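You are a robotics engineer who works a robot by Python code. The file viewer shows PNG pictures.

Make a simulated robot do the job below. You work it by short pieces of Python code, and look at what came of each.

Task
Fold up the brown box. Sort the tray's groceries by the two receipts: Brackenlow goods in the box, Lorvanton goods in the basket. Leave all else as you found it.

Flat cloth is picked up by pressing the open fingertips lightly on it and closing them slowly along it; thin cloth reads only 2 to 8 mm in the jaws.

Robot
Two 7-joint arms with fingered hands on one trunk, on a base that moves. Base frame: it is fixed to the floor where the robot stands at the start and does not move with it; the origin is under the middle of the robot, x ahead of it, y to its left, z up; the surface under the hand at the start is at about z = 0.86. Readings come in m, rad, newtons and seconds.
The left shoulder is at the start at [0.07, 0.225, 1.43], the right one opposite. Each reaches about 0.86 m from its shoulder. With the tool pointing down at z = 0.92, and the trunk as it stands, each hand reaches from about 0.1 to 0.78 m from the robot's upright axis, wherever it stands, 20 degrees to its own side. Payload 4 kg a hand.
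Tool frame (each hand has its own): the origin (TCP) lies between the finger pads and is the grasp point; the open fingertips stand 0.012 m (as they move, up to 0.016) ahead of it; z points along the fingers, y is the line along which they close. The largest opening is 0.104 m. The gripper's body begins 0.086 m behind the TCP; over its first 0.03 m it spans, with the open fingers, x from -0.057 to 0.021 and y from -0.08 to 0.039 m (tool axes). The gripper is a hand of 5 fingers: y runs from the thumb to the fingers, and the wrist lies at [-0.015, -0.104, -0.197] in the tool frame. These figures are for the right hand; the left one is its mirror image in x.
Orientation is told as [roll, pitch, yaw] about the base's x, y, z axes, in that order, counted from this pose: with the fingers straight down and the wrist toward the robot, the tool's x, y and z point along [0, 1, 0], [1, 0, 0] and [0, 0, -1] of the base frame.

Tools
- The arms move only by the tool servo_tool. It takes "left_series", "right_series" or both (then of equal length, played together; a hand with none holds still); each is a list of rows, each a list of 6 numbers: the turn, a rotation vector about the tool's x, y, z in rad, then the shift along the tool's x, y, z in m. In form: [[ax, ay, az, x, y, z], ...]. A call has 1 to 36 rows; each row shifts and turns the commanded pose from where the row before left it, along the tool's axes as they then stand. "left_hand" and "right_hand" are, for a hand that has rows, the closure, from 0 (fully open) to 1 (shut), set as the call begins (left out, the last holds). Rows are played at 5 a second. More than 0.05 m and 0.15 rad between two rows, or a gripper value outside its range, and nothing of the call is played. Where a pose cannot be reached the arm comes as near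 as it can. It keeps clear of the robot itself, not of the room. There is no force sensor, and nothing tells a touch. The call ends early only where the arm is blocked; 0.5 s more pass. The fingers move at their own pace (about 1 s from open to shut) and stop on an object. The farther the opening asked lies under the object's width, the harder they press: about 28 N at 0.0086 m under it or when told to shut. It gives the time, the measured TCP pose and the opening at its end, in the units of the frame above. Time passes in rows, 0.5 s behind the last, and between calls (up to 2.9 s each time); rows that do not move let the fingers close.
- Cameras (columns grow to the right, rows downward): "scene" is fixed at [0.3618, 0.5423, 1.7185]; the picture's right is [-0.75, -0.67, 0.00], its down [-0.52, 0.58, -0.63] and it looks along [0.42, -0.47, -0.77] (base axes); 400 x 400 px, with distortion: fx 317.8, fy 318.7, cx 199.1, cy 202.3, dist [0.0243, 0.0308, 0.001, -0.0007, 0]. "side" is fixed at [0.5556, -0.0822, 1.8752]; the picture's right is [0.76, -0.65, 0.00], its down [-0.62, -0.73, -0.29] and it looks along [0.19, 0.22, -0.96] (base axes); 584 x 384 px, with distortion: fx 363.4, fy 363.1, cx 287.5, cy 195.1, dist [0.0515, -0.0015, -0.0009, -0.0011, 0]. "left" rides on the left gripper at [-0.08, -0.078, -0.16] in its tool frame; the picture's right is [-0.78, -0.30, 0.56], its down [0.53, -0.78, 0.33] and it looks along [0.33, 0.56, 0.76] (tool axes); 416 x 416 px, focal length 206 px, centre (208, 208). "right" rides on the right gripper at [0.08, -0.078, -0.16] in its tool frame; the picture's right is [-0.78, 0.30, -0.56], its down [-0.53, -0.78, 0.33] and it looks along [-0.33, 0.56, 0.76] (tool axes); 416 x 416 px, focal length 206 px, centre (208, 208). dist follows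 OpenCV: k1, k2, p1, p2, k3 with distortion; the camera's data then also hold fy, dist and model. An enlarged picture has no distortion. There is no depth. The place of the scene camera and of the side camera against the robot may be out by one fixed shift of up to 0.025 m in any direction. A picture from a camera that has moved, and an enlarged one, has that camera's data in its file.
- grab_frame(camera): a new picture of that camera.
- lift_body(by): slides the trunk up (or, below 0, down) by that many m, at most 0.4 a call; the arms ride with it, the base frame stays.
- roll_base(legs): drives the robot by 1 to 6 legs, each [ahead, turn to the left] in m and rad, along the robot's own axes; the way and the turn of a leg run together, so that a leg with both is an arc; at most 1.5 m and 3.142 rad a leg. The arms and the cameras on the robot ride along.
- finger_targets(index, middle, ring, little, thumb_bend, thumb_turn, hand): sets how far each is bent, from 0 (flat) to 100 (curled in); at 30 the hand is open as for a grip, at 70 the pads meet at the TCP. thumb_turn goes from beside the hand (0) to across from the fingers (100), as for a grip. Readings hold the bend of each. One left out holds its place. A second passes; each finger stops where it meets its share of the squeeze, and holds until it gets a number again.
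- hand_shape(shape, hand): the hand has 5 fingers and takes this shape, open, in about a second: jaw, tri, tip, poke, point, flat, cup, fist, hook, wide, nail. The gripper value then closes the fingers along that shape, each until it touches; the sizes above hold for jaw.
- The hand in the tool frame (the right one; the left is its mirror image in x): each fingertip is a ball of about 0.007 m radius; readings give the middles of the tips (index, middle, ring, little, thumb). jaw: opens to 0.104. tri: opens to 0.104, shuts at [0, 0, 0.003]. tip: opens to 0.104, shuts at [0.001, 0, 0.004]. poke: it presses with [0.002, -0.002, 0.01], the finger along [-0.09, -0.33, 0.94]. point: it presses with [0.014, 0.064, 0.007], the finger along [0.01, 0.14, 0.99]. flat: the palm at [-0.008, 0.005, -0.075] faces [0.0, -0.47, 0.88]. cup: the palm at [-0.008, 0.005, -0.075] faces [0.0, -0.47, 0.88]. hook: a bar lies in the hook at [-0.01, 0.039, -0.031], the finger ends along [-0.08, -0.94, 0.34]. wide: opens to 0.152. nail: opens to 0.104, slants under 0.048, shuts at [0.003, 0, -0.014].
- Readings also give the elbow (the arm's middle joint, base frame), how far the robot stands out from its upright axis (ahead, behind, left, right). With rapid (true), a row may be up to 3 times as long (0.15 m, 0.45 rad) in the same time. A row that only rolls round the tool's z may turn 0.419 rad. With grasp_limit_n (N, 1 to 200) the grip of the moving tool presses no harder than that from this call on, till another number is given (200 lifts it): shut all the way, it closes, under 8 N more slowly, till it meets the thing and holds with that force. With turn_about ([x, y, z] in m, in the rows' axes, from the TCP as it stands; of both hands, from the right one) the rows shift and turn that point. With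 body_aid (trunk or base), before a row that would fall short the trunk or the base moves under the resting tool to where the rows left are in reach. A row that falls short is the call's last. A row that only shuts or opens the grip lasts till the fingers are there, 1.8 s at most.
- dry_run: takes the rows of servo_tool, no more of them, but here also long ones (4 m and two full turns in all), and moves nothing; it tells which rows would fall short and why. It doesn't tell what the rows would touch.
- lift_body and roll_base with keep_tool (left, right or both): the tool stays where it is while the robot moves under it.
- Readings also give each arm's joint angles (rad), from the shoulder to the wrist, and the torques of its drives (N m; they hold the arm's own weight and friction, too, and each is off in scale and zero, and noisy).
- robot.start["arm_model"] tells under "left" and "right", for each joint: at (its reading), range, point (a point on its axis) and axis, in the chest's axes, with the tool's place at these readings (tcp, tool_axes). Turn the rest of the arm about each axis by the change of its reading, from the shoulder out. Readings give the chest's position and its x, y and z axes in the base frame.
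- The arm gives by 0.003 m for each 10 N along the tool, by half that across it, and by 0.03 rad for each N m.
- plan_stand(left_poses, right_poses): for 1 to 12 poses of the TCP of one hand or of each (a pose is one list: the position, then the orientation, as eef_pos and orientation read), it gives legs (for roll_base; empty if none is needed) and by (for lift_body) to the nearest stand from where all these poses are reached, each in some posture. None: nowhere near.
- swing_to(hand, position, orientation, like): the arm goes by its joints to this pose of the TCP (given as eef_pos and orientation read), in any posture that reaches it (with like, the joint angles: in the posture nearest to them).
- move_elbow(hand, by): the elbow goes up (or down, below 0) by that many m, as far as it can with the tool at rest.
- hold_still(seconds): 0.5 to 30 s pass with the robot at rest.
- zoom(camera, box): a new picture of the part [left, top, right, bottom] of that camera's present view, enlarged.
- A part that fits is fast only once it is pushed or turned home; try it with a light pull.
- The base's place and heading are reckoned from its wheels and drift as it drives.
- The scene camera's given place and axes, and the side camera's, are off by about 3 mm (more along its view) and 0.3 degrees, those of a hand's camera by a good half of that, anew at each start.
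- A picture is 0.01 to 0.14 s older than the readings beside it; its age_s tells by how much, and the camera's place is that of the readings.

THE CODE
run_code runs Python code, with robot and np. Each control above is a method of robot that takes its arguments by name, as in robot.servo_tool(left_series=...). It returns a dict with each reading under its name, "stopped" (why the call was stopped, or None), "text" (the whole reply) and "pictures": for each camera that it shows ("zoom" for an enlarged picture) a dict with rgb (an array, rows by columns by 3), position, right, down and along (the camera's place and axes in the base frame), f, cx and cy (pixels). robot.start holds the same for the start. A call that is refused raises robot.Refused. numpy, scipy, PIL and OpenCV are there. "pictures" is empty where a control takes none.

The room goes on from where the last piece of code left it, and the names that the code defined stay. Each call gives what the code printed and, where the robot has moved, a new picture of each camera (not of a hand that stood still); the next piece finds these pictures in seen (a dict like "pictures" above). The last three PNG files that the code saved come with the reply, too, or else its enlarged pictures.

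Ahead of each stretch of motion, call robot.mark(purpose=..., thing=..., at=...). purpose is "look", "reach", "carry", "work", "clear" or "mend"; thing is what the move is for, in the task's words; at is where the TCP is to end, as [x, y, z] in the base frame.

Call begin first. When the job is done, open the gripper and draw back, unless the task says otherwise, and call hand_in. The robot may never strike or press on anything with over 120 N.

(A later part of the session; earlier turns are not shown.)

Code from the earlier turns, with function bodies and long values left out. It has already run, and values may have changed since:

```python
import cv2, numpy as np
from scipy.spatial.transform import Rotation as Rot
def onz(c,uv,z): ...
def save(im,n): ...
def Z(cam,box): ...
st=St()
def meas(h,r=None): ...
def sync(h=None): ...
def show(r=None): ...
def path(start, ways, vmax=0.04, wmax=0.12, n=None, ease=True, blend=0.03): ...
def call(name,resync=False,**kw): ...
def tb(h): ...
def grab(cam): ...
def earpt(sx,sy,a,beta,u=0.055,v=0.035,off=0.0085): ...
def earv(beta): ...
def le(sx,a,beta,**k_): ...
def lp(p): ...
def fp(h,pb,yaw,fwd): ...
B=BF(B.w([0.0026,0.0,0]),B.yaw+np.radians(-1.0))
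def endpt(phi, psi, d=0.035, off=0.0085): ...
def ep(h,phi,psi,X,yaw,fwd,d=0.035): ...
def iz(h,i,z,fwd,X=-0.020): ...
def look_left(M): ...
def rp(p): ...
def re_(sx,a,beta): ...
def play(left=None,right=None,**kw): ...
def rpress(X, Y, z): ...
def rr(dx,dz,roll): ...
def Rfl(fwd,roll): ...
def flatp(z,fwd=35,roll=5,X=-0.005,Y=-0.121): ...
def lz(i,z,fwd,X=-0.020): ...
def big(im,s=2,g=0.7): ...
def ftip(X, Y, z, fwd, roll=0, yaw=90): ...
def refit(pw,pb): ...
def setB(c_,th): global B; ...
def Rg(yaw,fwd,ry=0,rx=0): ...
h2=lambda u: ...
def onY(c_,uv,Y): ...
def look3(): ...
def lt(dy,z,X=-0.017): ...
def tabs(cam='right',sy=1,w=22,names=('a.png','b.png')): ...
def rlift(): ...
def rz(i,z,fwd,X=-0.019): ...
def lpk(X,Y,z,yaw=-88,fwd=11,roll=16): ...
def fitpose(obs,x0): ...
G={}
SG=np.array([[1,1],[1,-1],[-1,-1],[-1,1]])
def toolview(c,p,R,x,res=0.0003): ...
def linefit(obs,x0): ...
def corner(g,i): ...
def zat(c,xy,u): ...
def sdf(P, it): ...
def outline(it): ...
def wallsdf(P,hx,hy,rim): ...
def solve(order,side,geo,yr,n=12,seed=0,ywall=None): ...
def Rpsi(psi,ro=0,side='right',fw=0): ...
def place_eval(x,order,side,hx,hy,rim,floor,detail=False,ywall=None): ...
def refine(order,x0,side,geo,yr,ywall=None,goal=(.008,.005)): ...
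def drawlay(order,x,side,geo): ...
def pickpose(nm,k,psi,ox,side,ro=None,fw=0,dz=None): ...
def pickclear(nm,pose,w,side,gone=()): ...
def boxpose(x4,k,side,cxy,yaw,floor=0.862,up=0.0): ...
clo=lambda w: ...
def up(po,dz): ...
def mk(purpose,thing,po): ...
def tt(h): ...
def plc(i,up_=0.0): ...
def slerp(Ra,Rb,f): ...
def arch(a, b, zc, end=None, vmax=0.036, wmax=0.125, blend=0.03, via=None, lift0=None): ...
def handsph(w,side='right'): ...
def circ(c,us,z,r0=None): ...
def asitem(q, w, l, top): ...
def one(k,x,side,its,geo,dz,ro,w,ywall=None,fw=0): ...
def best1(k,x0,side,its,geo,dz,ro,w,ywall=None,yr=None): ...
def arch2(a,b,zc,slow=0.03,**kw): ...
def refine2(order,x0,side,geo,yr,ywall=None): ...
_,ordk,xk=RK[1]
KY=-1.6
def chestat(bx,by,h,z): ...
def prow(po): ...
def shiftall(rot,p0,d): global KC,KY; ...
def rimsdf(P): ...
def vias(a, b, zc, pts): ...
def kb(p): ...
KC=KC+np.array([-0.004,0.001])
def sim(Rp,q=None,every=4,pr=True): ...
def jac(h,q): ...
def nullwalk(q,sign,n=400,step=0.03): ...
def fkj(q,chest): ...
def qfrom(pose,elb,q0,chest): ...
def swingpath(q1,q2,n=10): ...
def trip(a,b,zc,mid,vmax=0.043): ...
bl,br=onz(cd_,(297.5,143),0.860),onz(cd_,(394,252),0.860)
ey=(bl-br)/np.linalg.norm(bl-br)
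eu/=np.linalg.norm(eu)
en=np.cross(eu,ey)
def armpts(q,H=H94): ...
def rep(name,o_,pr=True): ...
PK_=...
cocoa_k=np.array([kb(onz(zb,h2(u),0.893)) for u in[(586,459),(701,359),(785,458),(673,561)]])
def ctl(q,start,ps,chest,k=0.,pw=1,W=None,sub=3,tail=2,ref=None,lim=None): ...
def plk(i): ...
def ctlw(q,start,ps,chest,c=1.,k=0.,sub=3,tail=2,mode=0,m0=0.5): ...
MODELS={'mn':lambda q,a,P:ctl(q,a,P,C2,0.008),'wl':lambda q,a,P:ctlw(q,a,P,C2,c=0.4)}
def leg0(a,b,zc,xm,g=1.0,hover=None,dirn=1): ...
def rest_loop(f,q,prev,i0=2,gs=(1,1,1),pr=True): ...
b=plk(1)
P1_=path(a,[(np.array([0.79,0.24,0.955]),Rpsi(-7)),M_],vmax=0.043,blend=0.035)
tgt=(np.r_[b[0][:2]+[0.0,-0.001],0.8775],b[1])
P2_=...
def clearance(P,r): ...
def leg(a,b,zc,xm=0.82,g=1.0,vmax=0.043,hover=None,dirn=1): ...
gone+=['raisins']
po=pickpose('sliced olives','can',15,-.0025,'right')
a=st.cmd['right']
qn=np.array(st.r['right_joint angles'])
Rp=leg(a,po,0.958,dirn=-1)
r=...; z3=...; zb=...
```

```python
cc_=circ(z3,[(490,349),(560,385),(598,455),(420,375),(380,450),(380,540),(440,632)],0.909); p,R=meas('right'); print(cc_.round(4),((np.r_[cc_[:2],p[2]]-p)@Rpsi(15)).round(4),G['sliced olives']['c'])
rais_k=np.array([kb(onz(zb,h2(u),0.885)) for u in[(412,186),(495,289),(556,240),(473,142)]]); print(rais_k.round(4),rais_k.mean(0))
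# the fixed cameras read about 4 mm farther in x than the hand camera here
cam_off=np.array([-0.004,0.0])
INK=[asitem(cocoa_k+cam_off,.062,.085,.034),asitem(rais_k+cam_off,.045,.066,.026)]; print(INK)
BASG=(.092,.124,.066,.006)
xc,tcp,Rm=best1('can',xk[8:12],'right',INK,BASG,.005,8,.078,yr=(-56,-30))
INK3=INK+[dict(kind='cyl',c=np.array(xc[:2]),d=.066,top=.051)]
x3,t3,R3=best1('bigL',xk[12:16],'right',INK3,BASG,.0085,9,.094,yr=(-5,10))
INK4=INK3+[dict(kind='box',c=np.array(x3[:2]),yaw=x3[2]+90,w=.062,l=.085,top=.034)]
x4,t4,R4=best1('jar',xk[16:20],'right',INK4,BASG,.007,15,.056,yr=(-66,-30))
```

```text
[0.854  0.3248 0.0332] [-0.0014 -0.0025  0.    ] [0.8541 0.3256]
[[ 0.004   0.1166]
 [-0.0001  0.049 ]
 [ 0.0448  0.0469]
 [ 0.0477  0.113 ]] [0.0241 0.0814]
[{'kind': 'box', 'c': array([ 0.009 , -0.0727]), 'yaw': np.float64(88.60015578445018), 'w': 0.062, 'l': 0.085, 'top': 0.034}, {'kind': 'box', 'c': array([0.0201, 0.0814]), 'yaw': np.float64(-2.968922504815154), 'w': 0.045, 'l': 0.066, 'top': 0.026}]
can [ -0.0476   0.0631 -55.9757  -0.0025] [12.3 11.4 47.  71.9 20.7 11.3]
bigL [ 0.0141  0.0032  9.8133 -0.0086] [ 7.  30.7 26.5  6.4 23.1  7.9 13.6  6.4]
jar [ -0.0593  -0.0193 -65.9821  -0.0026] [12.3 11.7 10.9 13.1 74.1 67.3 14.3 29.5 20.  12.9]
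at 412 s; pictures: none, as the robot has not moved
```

```python
xc=[-0.046,0.071,-50,-0.0015]; c1,tcp,Rm=one('can',xc,'right',INK,BASG,.005,8,.078); print((c1*1000).round(1))
def kw_pose(tcp,Rm):
    Q=Rot.from_euler('z',KY,degrees=True).as_matrix(); return Q@tcp+[KC[0],KC[1],0.859],Q@Rm
tgt=kw_pose(tcp,Rm); print(tgt[0])
sync('right'); a=st.cmd['right']; qn=np.array(st.r['right_joint angles'])
Rp=leg(a,tgt,0.988,xm=0.815,hover=0.978,vmax=0.04); print(len(Rp),np.round([p[0] for p in Rp],3).tolist())
for mn,f in MODELS.items(): q=rep('carry olives',f(qn,a,Rp))
r=play(None,Rp,dry=True)
if 'every row is in reach' in r['text'] and c1.min()>0.005:
    mk('carry','sliced olives',tgt); r=play(None,Rp,rh=clo(0.052),grasp_limit_n=18); print(tt('right'),np.degrees(r['right_joint angles']).round(0))
    z3=grab('right'); save(big(z3['rgb'],2,0.8),'a_3.png')
    z4=Z('right',[86,130,286,330]); save(big(z4['rgb'],2,0.8),'a_2.png')
```

```text
[ 7.4 13.  54.  79.5 12.2 10. ]
[ 0.8772 -0.2687  0.905 ]
21 [[0.856, 0.327, 0.904], [0.856, 0.327, 0.926], [0.856, 0.326, 0.965], [0.846, 0.312, 0.986], [0.825, 0.28, 0.988], [0.809, 0.246, 0.988], [0.806, 0.207, 0.988], [0.807, 0.168, 0.988], [0.808, 0.128, 0.988], [0.808, 0.089, 0.988], [0.809, 0.05, 0.988], [0.81, 0.01, 0.988], [0.811, -0.029, 0.988], [0.812, -0.069, 0.988], [0.813, -0.108, 0.988], [0.813, -0.148, 0.988], [0.814, -0.187, 0.988], [0.824, -0.223, 0.988], [0.852, -0.249, 0.988], [0.873, -0.265, 0.986], [0.877, -0.269, 0.978]]
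  carry olives   err 0.000 margin 16 j6 q2max 46 elbow z 1.09..1.15 arm: shelf 0.053 wall 0.174 box 0.108 hand sheet 0.021 end [ -4.  46.  19.  85.   8. -85.  59.]
  carry olives   err 0.000 margin 17 j6 q2max 44 elbow z 1.08..1.15 arm: shelf 0.053 wall 0.183 box 0.104 hand sheet 0.021 end [ -3.  44.  21.  85.   7. -86.  57.]
every row is in reach
right fingertips at the last pose, as now bent (base frame): [[0.913, -0.304, 0.97], [0.9, -0.314, 0.973], [0.887, -0.324, 0.979], [0.878, -0.333, 0.996], [0.848, -0.231, 0.972]]
t 417.1 stopped None base [0.2379, 0.1572, 0.475] chest z 1.3787
left [0.4043 0.6043 1.1219] [  0.   -0.1 -21.8] err mm [ 0.5 -0.9  0.8] deg [ 0.1 -0.   0. ] open 0.0551 bend [48.0, 49.0, 49.0, 49.0, 50.0, 100.0] elbow [0.0049, 0.6597, 1.3785]
right [ 0.8805 -0.2683  0.9771] [ -8.1   0.  -52. ] err mm [ 3.3  0.4 -0.9] deg [-0.   0.1  0.3] open 0.0559 bend [48.0, 48.0, 53.0, 53.0, 49.0, 100.0] elbow [0.5188, -0.232, 1.1676]
[[ 0.0056  0.0354  0.0041]
 [-0.01    0.0352  0.0037]
 [-0.0273  0.0289  0.0006]
 [-0.0428  0.0327 -0.0113]
 [ 0.0004 -0.0376  0.003 ]] [ -5.  49.  16.  85.  12. -84.  63.]
at 417 s; pictures: scene, right, side, a_3.png, a_2.png
```

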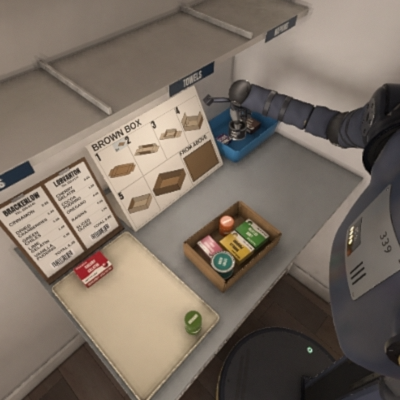

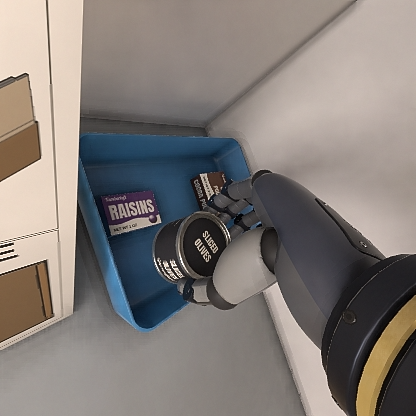

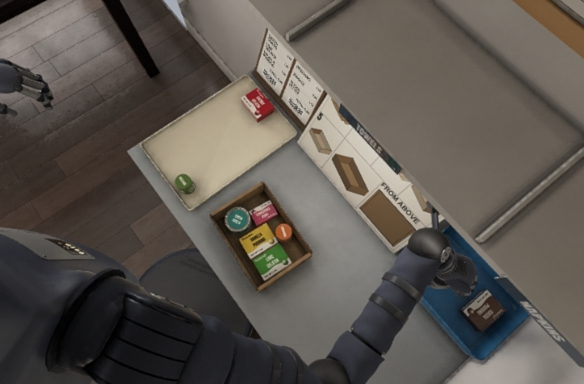

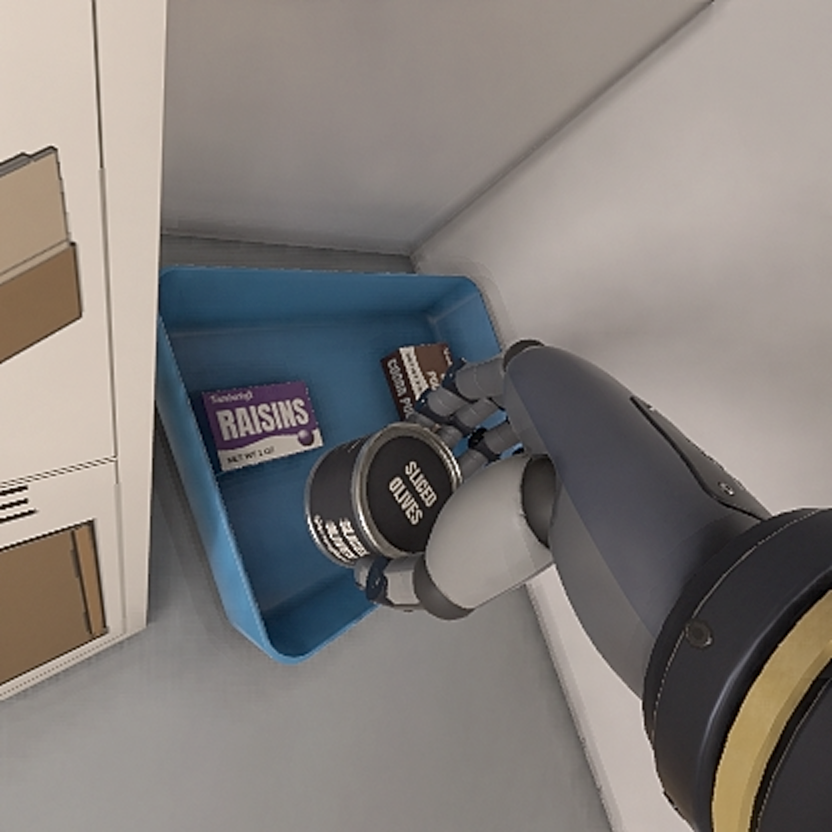

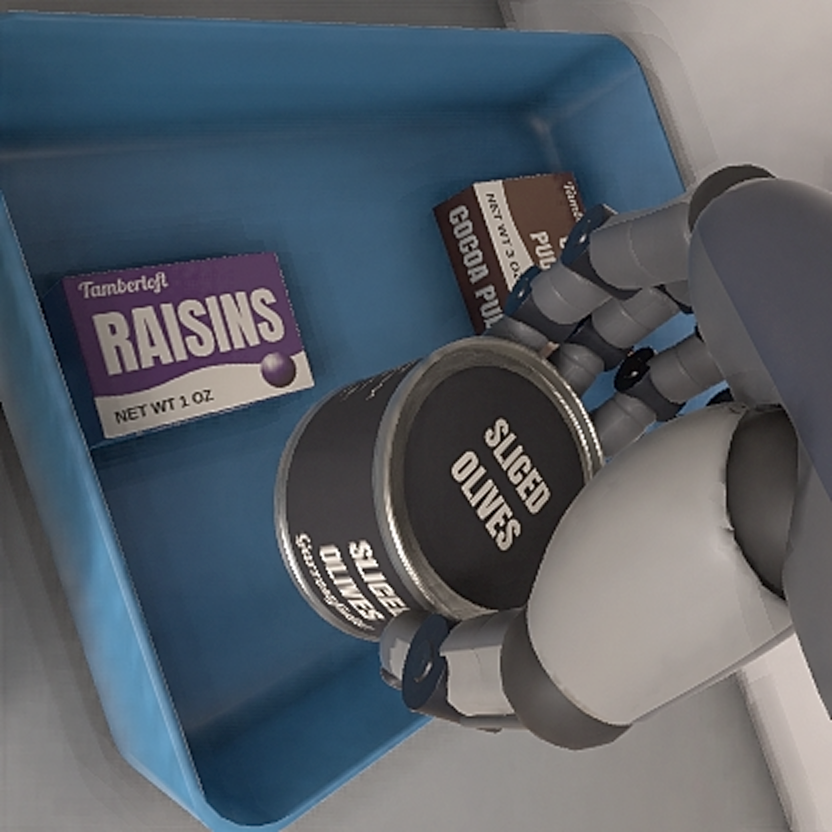

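```python
p,R=meas('right')
cc_=circ(z4,[(492,337),(562,373),(603,450),(425,362),(386,437),(386,525),(444,615)],p[2]+0.005); ck=kb(cc_[:2]); print('can',ck.round(4),cc_[2].round(4))
print('raisins',[kb(onz(z4,h2(u),0.885)).round(4) for u in[(105,438),(314,385),(275,253),(63,277)]])
print('rim left',[kb(onz(z4,h2(u),0.925)).round(4) for u in[(40,310),(170,690)]],'near',[kb(onz(z4,h2(u),0.925)).round(4) for u in[(300,808),(420,722)]])
sync('right'); a=st.cmd['right']; qn=np.array(st.r['right_joint angles']); d=np.array(xc[:2])-ck; print(d)
tgt=(np.r_[a[0][:2]+np.clip(d,-.005,.005),0.905],tgt[1])
Rp=path(a,[up(tgt,0.055),tgt],vmax=0.017,blend=0.012)
o_=MODELS['mn'](qn,a,Rp); rep('lower',o_); cl=clearance(*[x[:-5] for x in armpts(o_[-1][1])[:2]]); print(cl.round(3))
if cl[0]>0.012 and np.abs(d).max()<0.007:
    mk('carry','sliced olives',tgt); r=play(None,Rp)
    z4=Z('right',[86,130,286,330]); save(big(z4['rgb'],2,0.8),'a_2.png')
```

```text
can [-0.0422  0.0702] 0.0333
raisins [array([-0.0007,  0.1143]), array([-0.0044,  0.0488]), array([0.0402, 0.0463]), array([0.0444, 0.1111])]
rim left [array([0.0282, 0.1322]), array([-0.0595,  0.1322])] near [array([-0.0982,  0.1138]), array([-0.0986,  0.0768])]
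[-0.0038  0.0008]
  lower          err 0.000 margin 32 j6 q2max 48 elbow z 1.14..1.16 arm: shelf 0.069 wall 0.174 box 0.200 hand sheet 0.034 end [ -3.  44.  11.  75.   7. -75.  65.]
[ 0.034  0.205  0.133  0.227 -0.033  0.034]
t 418.7 stopped None base [0.2379, 0.1572, 0.475] chest z 1.3787
left [0.4045 0.6041 1.1219] [  0.   -0.1 -21.8] err mm [ 0.7 -1.1  0.8] deg [ 0.1 -0.   0. ] open 0.0551 bend [48.0, 49.0, 49.0, 49.0, 50.0, 100.0] elbow [0.0049, 0.6597, 1.3785]
right [ 0.8754 -0.2683  0.9034] [ -8.1  -0.1 -52.5] err mm [-1.3 -0.8 -1.6] deg [-0.1 -0.  -0.3] open 0.0558 bend [48.0, 48.0, 53.0, 53.0, 49.0, 100.0] elbow [0.5158, -0.2128, 1.1439]
at 419 s; pictures: scene, right, side, a_2.png
```

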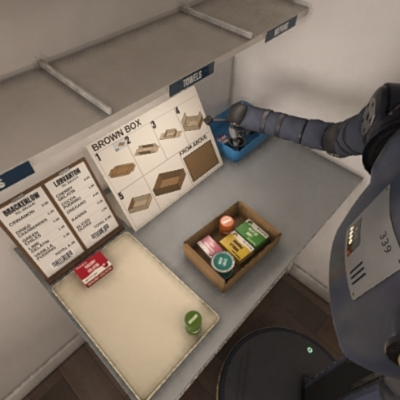

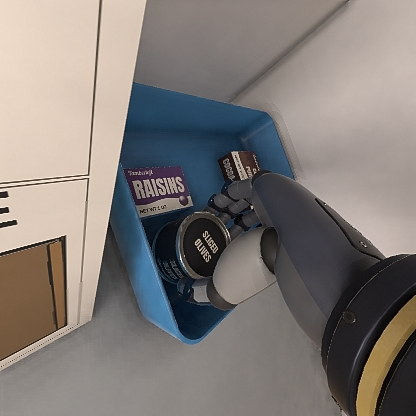

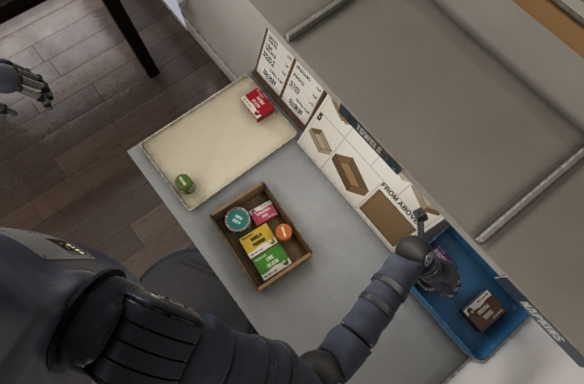

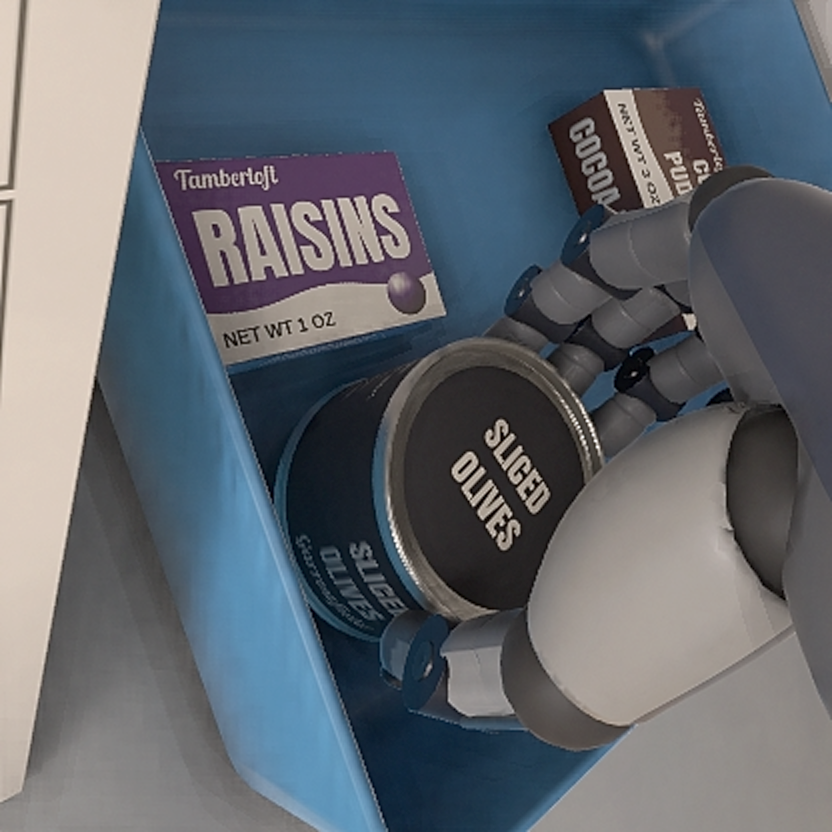

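```python
gone+=['sliced olives']; po=pickpose('cherry gelatin','bigL',G['cherry gelatin']['yaw']+90,-.008,'right'); PK_['cherry gelatin']=po; print(po[0],pickclear('',po,.1,'right',gone))
a=st.cmd['right']; qn=np.array(st.r['right_joint angles'])
Rp=leg(a,po,0.962,dirn=-1,hover=0.943); print(len(Rp),np.round([p[0] for p in Rp],3).tolist())
for mn,f in MODELS.items():
    q=rep('reach cherry',f(qn,a,Rp+[up(po,.03),po]))
    for g_ in(0.6,1,1.6): print(g_,end=''); rep('carry cherry',f(q,po,leg(po,plk(3),0.965,g=g_)))
r=play(None,Rp,dry=True)
if 'every row is in reach' in r['text']:
    mk('reach','cherry gelatin',po); r=play(None,Rp,rh=clo(0.077)); print(np.degrees(r['right_joint angles']).round(0))
    z3=Z('right',[86,130,286,330]); save(big(z3['rgb'],2,0.8),'a_3.png')
    zb=Z('side',[385,215,545,375]); save(big(zb['rgb'],2,0.7),'a_1.png')
```

```text
[0.8613 0.4122 0.8835] {'cherry gelatin': 2.4, 'floor': 7.6}
24 [[0.877, -0.267, 0.905], [0.877, -0.267, 0.928], [0.869, -0.261, 0.958], [0.845, -0.241, 0.962], [0.823, -0.214, 0.962], [0.819, -0.18, 0.962], [0.818, -0.144, 0.962], [0.818, -0.108, 0.962], [0.817, -0.072, 0.962], [0.816, -0.036, 0.962], [0.815, 0.0, 0.962], [0.815, 0.037, 0.962], [0.814, 0.073, 0.962], [0.813, 0.109, 0.962], [0.812, 0.145, 0.962], [0.811, 0.181, 0.962], [0.811, 0.217, 0.962], [0.813, 0.253, 0.962], [0.822, 0.287, 0.962], [0.833, 0.322, 0.962], [0.844, 0.356, 0.962], [0.854, 0.39, 0.962], [0.861, 0.411, 0.956], [0.861, 0.412, 0.943]]
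  reach cherry   err 0.000 margin 29 j4 q2max 47 elbow z 1.12..1.17 arm: shelf 0.078 wall 0.151 box 0.148 hand sheet 0.031 end [ 47.   6. -46.  40.  57. -44. -50.]
0.6  carry cherry   err 0.041 margin 7 j1 q2max 90 elbow z 1.13..1.36 arm: shelf 0.070 wall 0.077 box 0.149 hand sheet 0.031 end [  1.  54.  10.  46.  65. -35. -28.]
1  carry cherry   err 0.062 margin 3 j1 q2max 90 elbow z 1.14..1.36 arm: shelf 0.074 wall 0.076 box 0.149 hand sheet 0.031 end [  1.  62. -12.  46.  82. -26. -23.]
1.6  carry cherry   err 0.050 margin 0 j1 q2max 90 elbow z 1.15..1.37 arm: shelf 0.073 wall 0.076 box 0.149 hand sheet 0.031 end [  1.  61.  -9.  46.  79. -27. -24.]
  reach cherry   err 0.000 margin 29 j4 q2max 48 elbow z 1.12..1.17 arm: shelf 0.078 wall 0.152 box 0.147 hand sheet 0.031 end [ 48.   6. -47.  40.  58. -43. -49.]
0.6  carry cherry   err 0.025 margin 3 j1 q2max 102 elbow z 1.14..1.43 arm: shelf 0.031 wall 0.098 box 0.150 hand sheet 0.031 end [ 19.  72. -59.  46. 118. -13. -30.]
1  carry cherry   err 0.481 margin 0 j1 q2max 103 elbow z 1.14..1.42 arm: shelf 0.006 wall 0.086 box 0.150 hand sheet 0.031 end [   6.   44.   31.   46. -133.   44.  142.]
1.6  carry cherry   err 0.481 margin 0 j1 q2max 105 elbow z 1.14..1.41 arm: shelf -0.003 wall 0.086 box 0.150 hand sheet 0.031 end [   6.   44.   31.   46. -133.   44.  142.]
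every row is in reach
right fingertips at the last pose, as now bent (base frame): [[0.858, 0.447, 0.938], [0.875, 0.445, 0.941], [0.89, 0.438, 0.947], [0.903, 0.44, 0.962], [0.858, 0.373, 0.94]]
t 424.8 stopped None base [0.2379, 0.1572, 0.475] chest z 1.3768
left [0.4042 0.6042 1.1219] [  0.   -0.1 -21.8] err mm [ 0.4 -1.   0.8] deg [ 0.1 -0.   0. ] open 0.0551 bend [48.0, 49.0, 49.0, 49.0, 50.0, 100.0] elbow [0.0065, 0.6618, 1.3786]
right [0.8614 0.4111 0.9432] [-8.9 -0.2 85.4] err mm [ 0.1 -1.1  0.2] deg [0.2 0.  0. ] open 0.0778 bend [41.0, 40.0, 40.0, 43.0, 40.0, 99.0] elbow [0.6483, 0.0618, 1.1701]
[ 48.  11. -46.  54.  53. -52. -39.]
at 425 s; pictures: scene, right, side, a_3.png, a_1.png
```

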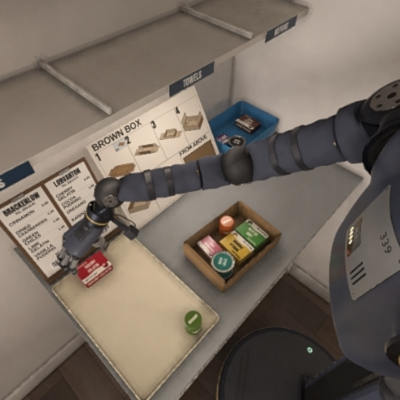

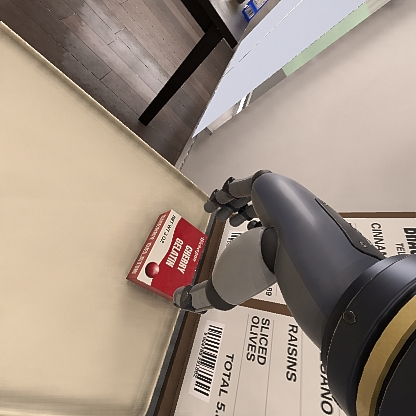

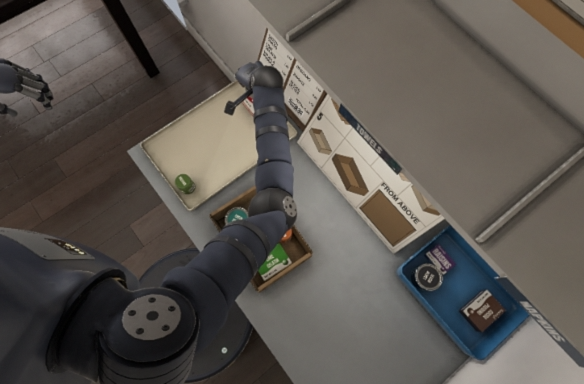

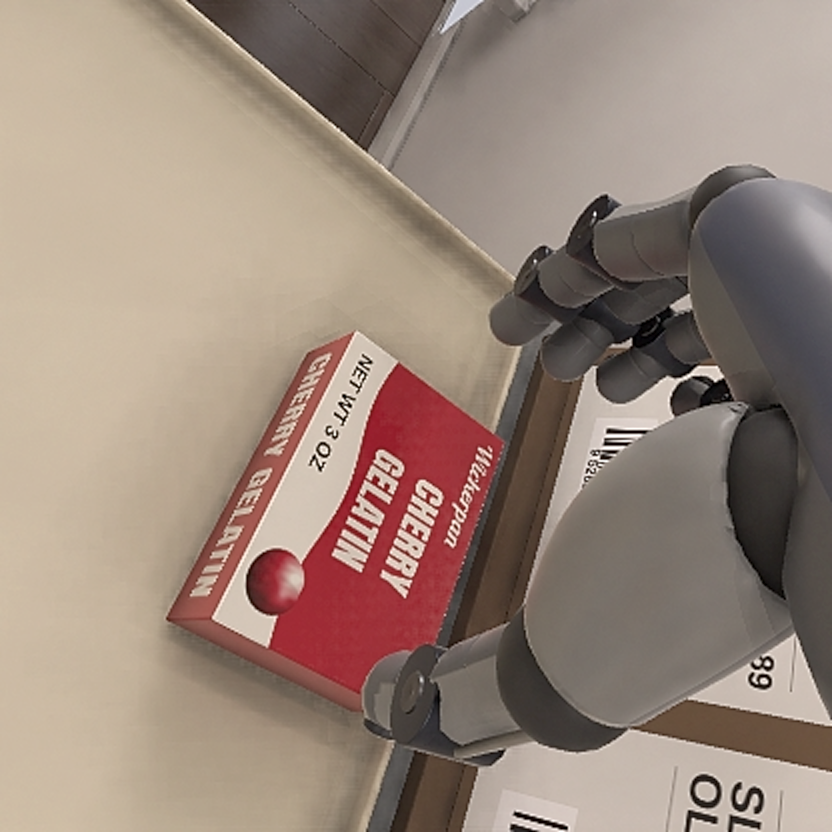

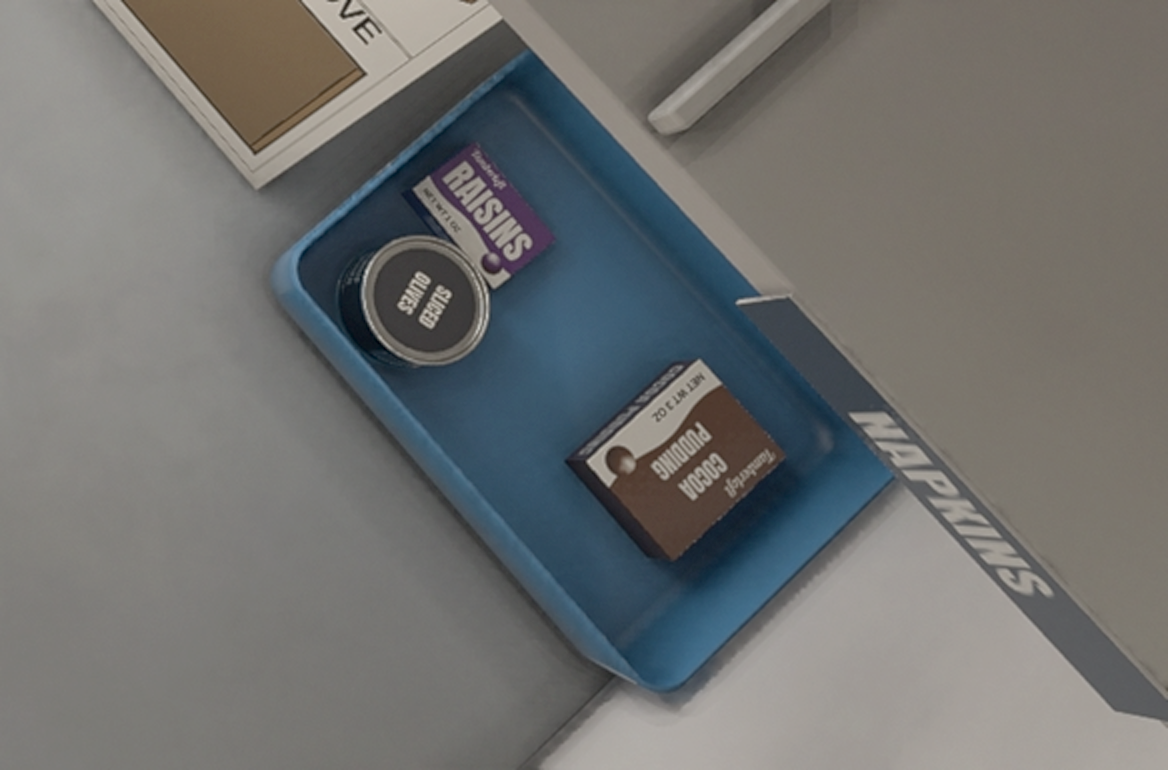

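```python
g=G['cherry gelatin']; c1,t1=refit([onz(z3,h2(u),0.892) for u in[(503,441),(213,618),(356,331)]],(SG*[.031,.0425])[[0,2,3]]); print(g['c'],g['yaw'])
can_k=kb(onz(zb,h2((426,301)),0.909)); print(can_k)
INK3=INK+[dict(kind='cyl',c=can_k+cam_off,d=.066,top=.051)]
for x3 in([0.010,-0.001,2,-0.008],[0.012,0.0,4,-0.008],[0.010,0.002,0,-0.008]):
    print(x3,(one('bigL',x3,'right',INK3,BASG,.0085,9,.094)[0]*1000).round(1))
a=st.cmd['right']; qn=np.array(st.r['right_joint angles']); C2=(np.array(st.r['chest position']),np.array(st.r['chest axes']).T); nw_=nullwalk(qn,-1,n=60)
po5=pickpose('oregano','jar',60,-.0026,'right')
for j in(12,20,28):
    for mn,f in MODELS.items():
        print(np.degrees(nw_[j][0]).round(0),nw_[j][1].round(3),mn); q=f(nw_[j][0],a,[up(po,.03),po])[-1][1]
        q=rep('carry cherry',f(q,po,leg(po,plk(3),0.962,g=0.8)))
        q=rep('reach oregano',f(q,plk(3),leg(plk(3),po5,0.965,dirn=-1))); q=rep('carry oregano',f(q,po5,leg(po5,plk(4),0.995)))
```

```text
res mm [[0.5, 0.2], [-0.2, -0.4], [-0.4, 0.3]] c [0.8691 0.413 ] yaw -4.13
[0.8693 0.4116] -4.574386132533038
[-0.0421  0.0719]
[0.01, -0.001, 2, -0.008] [ 9.9 38.4 14.3  7.2 30.6 16.2 19.1 12.1]
[0.012, 0.0, 4, -0.008] [ 8.1 35.4 17.6  6.9 29.3 14.2 19.9 12.9]
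[0.01, 0.002, 0, -0.008] [ 9.8 39.5 14.4 11.7 30.2 14.3 15.   8.2]
[ 43.   5. -30.  54.  42. -58. -46.] [0.623 0.083 1.149] mn
  carry cherry   err 0.000 margin 25 j2 q2max 54 elbow z 1.09..1.19 arm: shelf 0.077 wall 0.098 box 0.112 hand sheet 0.031 end [  2.  50.  18.  47.  58. -39. -31.]
  reach oregano  err 0.000 margin 22 j4 q2max 54 elbow z 1.05..1.19 arm: shelf 0.081 wall 0.098 box 0.099 hand sheet 0.040 end [ -3.   6. -51. 112. -23. -73.  14.]
  carry oregano  err 0.000 margin 20 j6 q2max 36 elbow z 1.05..1.12 arm: shelf 0.047 wall 0.178 box 0.084 hand sheet 0.043 end [ 13.  34.  36.  60. -19. -78.  48.]
[ 43.   5. -30.  54.  42. -58. -46.] [0.623 0.083 1.149] wl
  carry cherry   err 0.000 margin 25 j2 q2max 54 elbow z 1.09..1.19 arm: shelf 0.077 wall 0.098 box 0.116 hand sheet 0.031 end [  2.  50.  18.  47.  58. -39. -31.]
  reach oregano  err 0.000 margin 22 j4 q2max 55 elbow z 1.05..1.19 arm: shelf 0.081 wall 0.098 box 0.097 hand sheet 0.040 end [ -2.   7. -52. 112. -22. -74.  16.]
  carry oregano  err 0.000 margin 20 j6 q2max 35 elbow z 1.05..1.12 arm: shelf 0.047 wall 0.178 box 0.085 hand sheet 0.043 end [ 13.  33.  37.  60. -20. -77.  47.]
[ 41.   1. -21.  54.  35. -61. -50.] [0.608 0.099 1.142] mn
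  carry cherry   err 0.000 margin 22 j2 q2max 46 elbow z 1.07..1.16 arm: shelf 0.077 wall 0.098 box 0.093 hand sheet 0.031 end [  5.  44.  30.  47.  48. -44. -37.]
  reach oregano  err 0.000 margin 20 j2 q2max 47 elbow z 1.05..1.16 arm: shelf 0.081 wall 0.098 box 0.105 hand sheet 0.040 end [-10.  -1. -44. 112. -26. -70.   5.]
  carry oregano  err 0.000 margin 19 j2 q2max 31 elbow z 1.05..1.12 arm: shelf 0.047 wall 0.178 box 0.088 hand sheet 0.043 end [ 16.  30.  43.  60. -27. -76.  43.]
[ 41.   1. -21.  54.  35. -61. -50.] [0.608 0.099 1.142] wl
  carry cherry   err 0.000 margin 22 j2 q2max 46 elbow z 1.07..1.16 arm: shelf 0.077 wall 0.098 box 0.095 hand sheet 0.031 end [  6.  44.  31.  47.  48. -44. -37.]
  reach oregano  err 0.000 margin 22 j4 q2max 47 elbow z 1.05..1.16 arm: shelf 0.081 wall 0.098 box 0.103 hand sheet 0.040 end [ -7.   2. -47. 112. -24. -71.   9.]
  carry oregano  err 0.000 margin 20 j4 q2max 31 elbow z 1.05..1.12 arm: shelf 0.047 wall 0.178 box 0.089 hand sheet 0.043 end [ 16.  30.  42.  60. -26. -76.  43.]
[ 40.  -4. -11.  54.  28. -63. -55.] [0.593 0.116 1.138] mn
  carry cherry   err 0.000 margin 18 j2 q2max 41 elbow z 1.06..1.14 arm: shelf 0.077 wall 0.098 box 0.081 hand sheet 0.031 end [  9.  40.  40.  47.  39. -48. -42.]
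  reach oregano  err 0.000 margin 13 j2 q2max 41 elbow z 1.05..1.14 arm: shelf 0.081 wall 0.098 box 0.108 hand sheet 0.040 end [-16.  -8. -37. 112. -28. -65.  -5.]
  carry oregano  err 0.000 margin 12 j2 q2max 27 elbow z 1.05..1.11 arm: shelf 0.047 wall 0.178 box 0.083 hand sheet 0.043 end [ 20.  27.  49.  60. -34. -73.  38.]
[ 40.  -4. -11.  54.  28. -63. -55.] [0.593 0.116 1.138] wl
  carry cherry   err 0.000 margin 19 j2 q2max 40 elbow z 1.06..1.14 arm: shelf 0.077 wall 0.098 box 0.081 hand sheet 0.031 end [ 10.  40.  41.  47.  38. -48. -43.]
  reach oregano  err 0.000 margin 19 j2 q2max 41 elbow z 1.05..1.14 arm: shelf 0.081 wall 0.098 box 0.105 hand sheet 0.040 end [-11.  -2. -42. 112. -26. -68.   2.]
  carry oregano  err 0.000 margin 17 j2 q2max 29 elbow z 1.05..1.11 arm: shelf 0.047 wall 0.178 box 0.085 hand sheet 0.043 end [ 19.  28.  47.  60. -31. -74.  40.]
at 425 s; pictures: none, as the robot has not moved
```

```python
g['c']=(g['c']+c1)/2; g['yaw']=-4.3; po=pickpose('cherry gelatin','bigL',g['yaw']+90,-.008,'right')
mk('reach','cherry gelatin',po)
r=call('move_elbow',resync=True,hand='right',by=-0.025); print(np.degrees(r['right_joint angles']).round(0),r['right_elbow'])
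a=st.cmd['right']; Rp=[up(po,0.054)]+path(up(po,0.054),[po],vmax=0.015)
r=play(None,Rp,rh=0.02); print(tt('right'),np.degrees(r['right_joint angles']).round(0))
z3=Z('right',[86,130,286,330]); save(big(z3['rgb'],2,0.8),'a_3.png')
qn=np.array(st.r['right_joint angles']); C2=(np.array(st.r['chest position']),np.array(st.r['chest axes']).T)
x3=[0.010,0.0005,0.5,-0.008]; c3,t3,R3=one('bigL',x3,'right',INK3,BASG,.0085,9,.094); tgt=kw_pose(t3,R3)
Rp=leg(meas('right'),tgt,0.963,g=0.8,hover=0.952); print(len(Rp),np.round([p[0] for p in Rp],3).tolist())
for mn,f in MODELS.items(): rep('carry cherry',f(qn,meas('right'),Rp))
```

```text
[ 43.   5. -29.  54.  41. -58. -46.] [0.6172, 0.0833, 1.1479]
t 427.5 stopped None base [0.2379, 0.1572, 0.475] chest z 1.3791
left [0.4042 0.6046 1.1217] [ -0.1  -0.1 -21.8] err mm [ 0.2 -0.2  0.2] deg [0. 0. 0.] open 0.0551 bend [48.0, 49.0, 49.0, 49.0, 50.0, 100.0] elbow [0.0065, 0.6618, 1.3786]
right [0.8605 0.4136 0.8838] [-8.9 -0.2 85.4] err mm [-0.7  0.7  0.3] deg [ 0.2  0.  -0.3] open 0.0976 bend [31.0, 31.0, 31.0, 31.0, 33.0, 97.0] elbow [0.6139, 0.1039, 1.1532]
[[ 0.0059  0.0578  0.0034]
 [-0.0109  0.0579  0.0045]
 [-0.0272  0.0578  0.0012]
 [-0.0427  0.0565 -0.0191]
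 [ 0.0009 -0.059   0.0019]] [ 44.   1. -29.  39.  44. -48. -55.]
24 [[0.86, 0.414, 0.884], [0.861, 0.414, 0.906], [0.86, 0.412, 0.946], [0.853, 0.389, 0.963], [0.841, 0.35, 0.963], [0.829, 0.311, 0.963], [0.817, 0.271, 0.963], [0.811, 0.231, 0.963], [0.811, 0.19, 0.963], [0.812, 0.149, 0.963], [0.813, 0.108, 0.963], [0.814, 0.067, 0.963], [0.815, 0.025, 0.963], [0.816, -0.016, 0.963], [0.817, -0.057, 0.963], [0.817, -0.098, 0.963], [0.818, -0.139, 0.963], [0.819, -0.181, 0.963], [0.826, -0.219, 0.963], [0.85, -0.251, 0.963], [0.878, -0.281, 0.963], [0.906, -0.31, 0.963], [0.926, -0.331, 0.961], [0.929, -0.334, 0.952]]
  carry cherry   err 0.000 margin 24 j2 q2max 52 elbow z 1.09..1.18 arm: shelf 0.077 wall 0.108 box 0.110 hand sheet 0.032 end [ -5.  52.  26.  62.  45. -49. -11.]
  carry cherry   err 0.000 margin 24 j2 q2max 52 elbow z 1.09..1.18 arm: shelf 0.077 wall 0.108 box 0.112 hand sheet 0.032 end [ -5.  51.  26.  62.  45. -49. -11.]
at 427 s; pictures: scene, right, side, a_3.png
```

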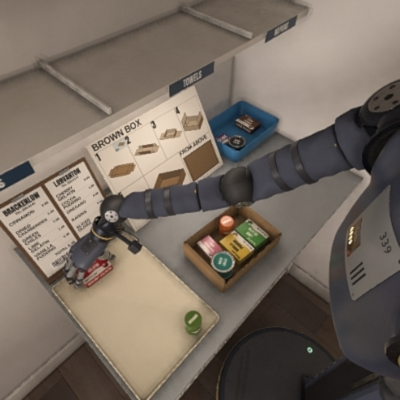

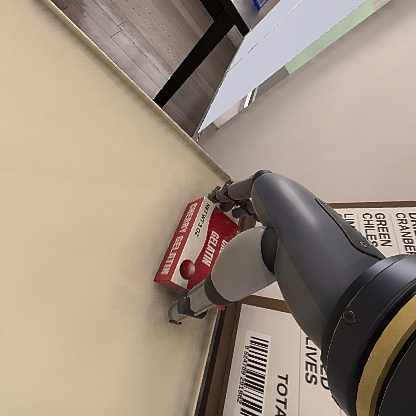

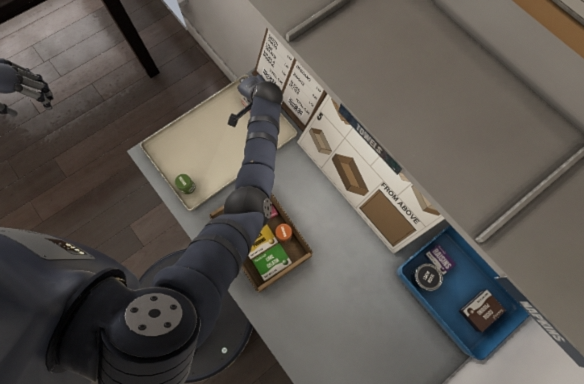

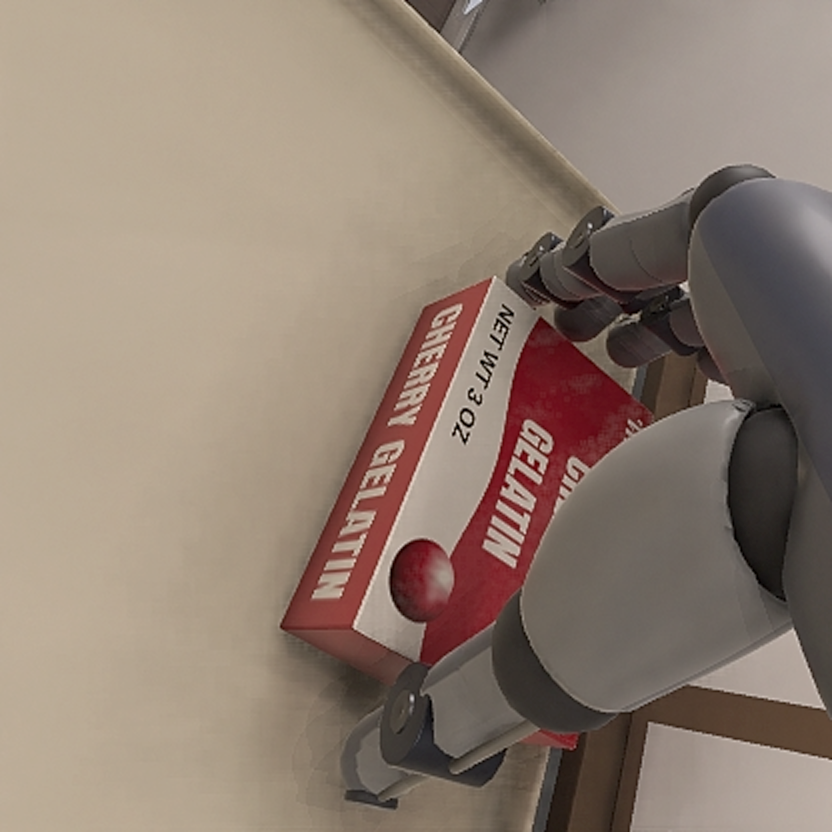

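```python
sync('right'); a=st.cmd['right']; tgt=(np.r_[tgt[0][:2],0.8835],tgt[1]); print((c3*1000).round(1))
Rp=leg(a,tgt,0.966,g=0.8); print(len(Rp),np.round([p[0] for p in Rp[-9:]],3).tolist())
r=play(None,Rp,dry=True)
if 'every row is in reach' in r['text']:
    mk('carry','cherry gelatin',tgt); r=play(None,Rp,rh=clo(0.071),grasp_limit_n=16); print(tt('right'),np.degrees(r['right_joint angles']).round(0))
    z4=Z('right',[46,110,286,350]); save(big(z4['rgb'],2,0.8),'a_3.png')
    zb2=Z('scene',[195,80,305,190]); save(big(zb2['rgb'],2,0.8),'a_2.png')
```

```text
[ 9.8 39.2 14.   9.8 30.9 15.5 16.7  9.9]
27 [[0.825, -0.219, 0.966], [0.849, -0.25, 0.966], [0.877, -0.28, 0.966], [0.906, -0.31, 0.966], [0.927, -0.331, 0.955], [0.929, -0.334, 0.928], [0.929, -0.334, 0.905], [0.929, -0.334, 0.892], [0.929, -0.334, 0.884]]
every row is in reach
right fingertips at the last pose, as now bent (base frame): [[0.99, -0.331, 0.883], [0.99, -0.348, 0.884], [0.989, -0.364, 0.89], [0.987, -0.376, 0.912], [0.873, -0.334, 0.884]]
t 433.9 stopped None base [0.2379, 0.1573, 0.475] chest z 1.3778
left [0.4044 0.6042 1.1219] [  0.   -0.1 -21.8] err mm [ 0.4 -0.6  0.4] deg [ 0.1 -0.   0. ] open 0.0551 bend [48.0, 49.0, 49.0, 49.0, 50.0, 100.0] elbow [0.0065, 0.6618, 1.3786]
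right [ 0.9332 -0.3335  0.8848] [-9.1 -0.3 -1.4] err mm [3.8 0.7 1.3] deg [-0.1 -0.3  0.3] open 0.0818 bend [38.0, 38.0, 39.0, 41.0, 40.0, 98.0] elbow [0.5464, -0.2224, 1.1706]
[[ 0.0057  0.0482  0.004 ]
 [-0.0118  0.0493  0.0044]
 [-0.0269  0.048  -0.0005]
 [-0.0421  0.0476 -0.0141]
 [ 0.0007 -0.0459  0.0027]] [  2.  49.  18.  48.  49. -38. -18.]
at 434 s; pictures: scene, right, side, a_3.png, a_2.png
```

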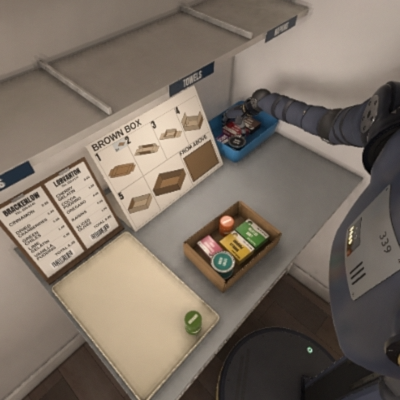

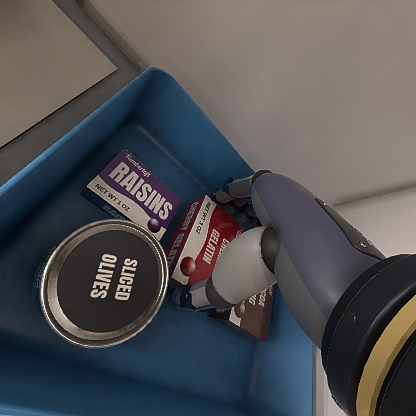

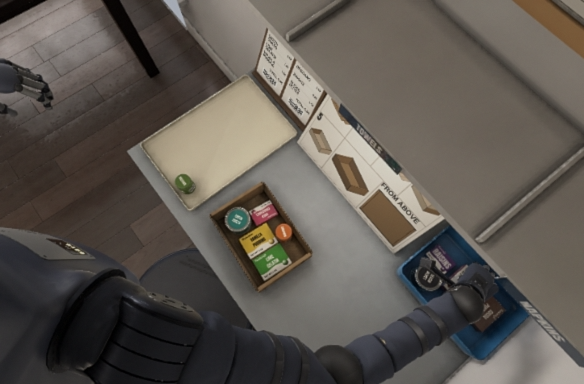

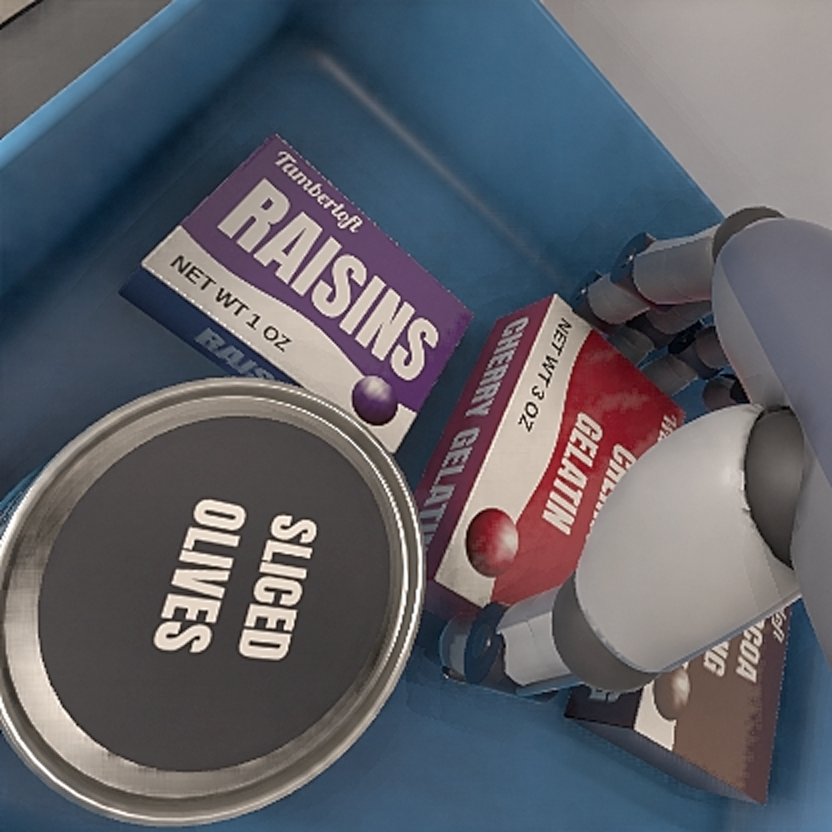

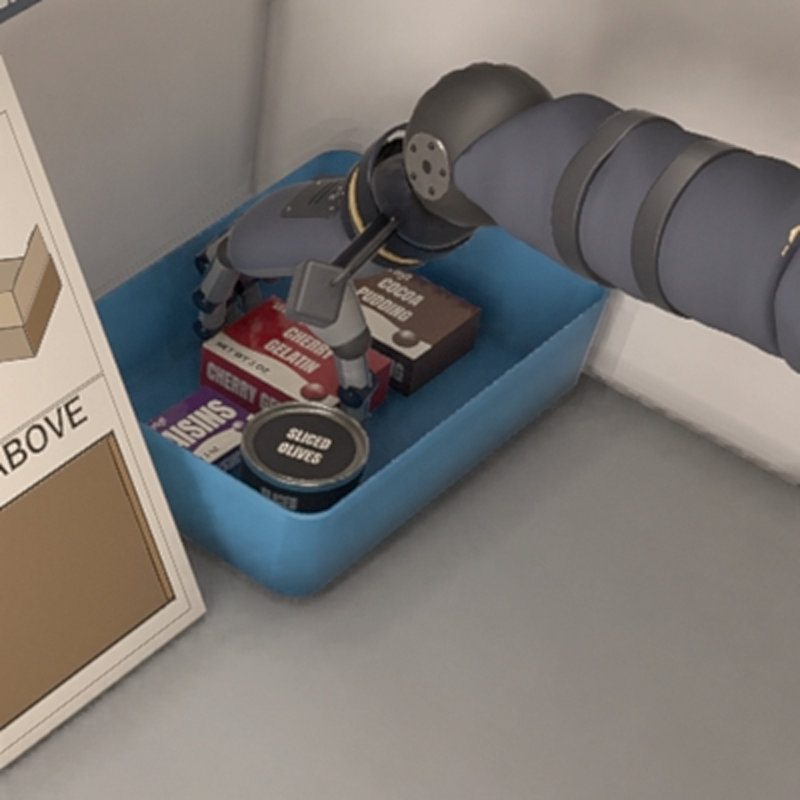

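```python
gone+=['cherry gelatin']; po=pickpose('oregano','jar',50,-.0026,'right'); print(po[0],pickclear('',po,.093,'right',gone))
a=st.cmd['right']; qn=np.array(st.r['right_joint angles']); C2=(np.array(st.r['chest position']),np.array(st.r['chest axes']).T)
Rp=leg(a,po,0.972,dirn=-1); print(len(Rp),np.round([p[0] for p in Rp],3).tolist())
for mn,f in MODELS.items():
    o_=f(qn,a,Rp); q=rep('reach oregano',o_); print(np.min([clearance(*[x[:-5] for x in armpts(o[1])[:2]]) for o in o_[4:]],0).round(3)); rep('carry oregano',f(q,po,leg(po,plk(4),0.995)))
r=play(None,Rp,dry=True)
if 'every row is in reach' in r['text']:
    mk('reach','oregano',po); r=play(None,Rp,rh=clo(0.093)); print(np.degrees(r['right_joint angles']).round(0))
    z3=Z('right',[86,130,286,330]); save(big(z3['rgb'],2,0.8),'a_3.png')
    zb=Z('side',[385,215,545,375]); save(big(zb['rgb'],2,0.7),'a_1.png')
```

```text
[0.5505 0.3436 0.9145] {}
27 [[0.929, -0.334, 0.884], [0.929, -0.334, 0.906], [0.929, -0.334, 0.948], [0.916, -0.32, 0.971], [0.888, -0.291, 0.972], [0.859, -0.261, 0.972], [0.831, -0.23, 0.972], [0.82, -0.192, 0.972], [0.82, -0.15, 0.972], [0.82, -0.109, 0.972], [0.82, -0.067, 0.972], [0.818, -0.025, 0.972], [0.809, 0.016, 0.972], [0.796, 0.056, 0.972], [0.783, 0.096, 0.972], [0.77, 0.136, 0.972], [0.758, 0.176, 0.972], [0.736, 0.209, 0.972], [0.702, 0.235, 0.972], [0.668, 0.259, 0.972], [0.634, 0.284, 0.972], [0.6, 0.308, 0.972], [0.566, 0.332, 0.971], [0.551, 0.344, 0.959], [0.551, 0.344, 0.936], [0.551, 0.344, 0.924], [0.551, 0.344, 0.914]]
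  reach oregano  err 0.000 margin 23 j4 q2max 54 elbow z 1.05..1.19 arm: shelf 0.072 wall 0.108 box 0.095 hand sheet 0.044 end [ -1.   4. -53. 109. -29. -79.  25.]
[0.044 0.141 0.14  0.039 0.034 0.043]
  carry oregano  err 0.000 margin 18 j6 q2max 37 elbow z 1.05..1.13 arm: shelf 0.046 wall 0.178 box 0.083 hand sheet 0.043 end [ 12.  35.  34.  60. -17. -78.  49.]
  reach oregano  err 0.000 margin 23 j4 q2max 53 elbow z 1.05..1.19 arm: shelf 0.072 wall 0.108 box 0.092 hand sheet 0.044 end [  0.   5. -55. 109. -28. -80.  27.]
[0.044 0.141 0.14  0.039 0.034 0.043]
  carry oregano  err 0.000 margin 18 j6 q2max 35 elbow z 1.05..1.13 arm: shelf 0.046 wall 0.178 box 0.084 hand sheet 0.043 end [ 13.  34.  36.  60. -19. -77.  48.]
every row is in reach
right fingertips at the last pose, as now bent (base frame): [[0.579, 0.382, 0.909], [0.593, 0.371, 0.913], [0.602, 0.362, 0.921], [0.61, 0.354, 0.939], [0.522, 0.307, 0.911]]
t 440.4 stopped None base [0.2379, 0.1573, 0.475] chest z 1.3779
left [0.4042 0.6044 1.1218] [  0.   -0.1 -21.8] err mm [ 0.2 -0.4  0.3] deg [ 0.1 -0.   0. ] open 0.0551 bend [48.0, 49.0, 49.0, 49.0, 50.0, 100.0] elbow [0.0065, 0.6618, 1.3786]
right [0.5536 0.3415 0.9134] [-15.1   0.   50.1] err mm [ 3.1 -2.1 -1.1] deg [-0.1 -0.1  0.1] open 0.094 bend [35.0, 34.0, 34.0, 34.0, 33.0, 98.0] elbow [0.4341, -0.0183, 1.0519]
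[  2.   7. -57. 109. -26. -81.  29.]
at 440 s; pictures: scene, right, side, a_3.png, a_1.png
```

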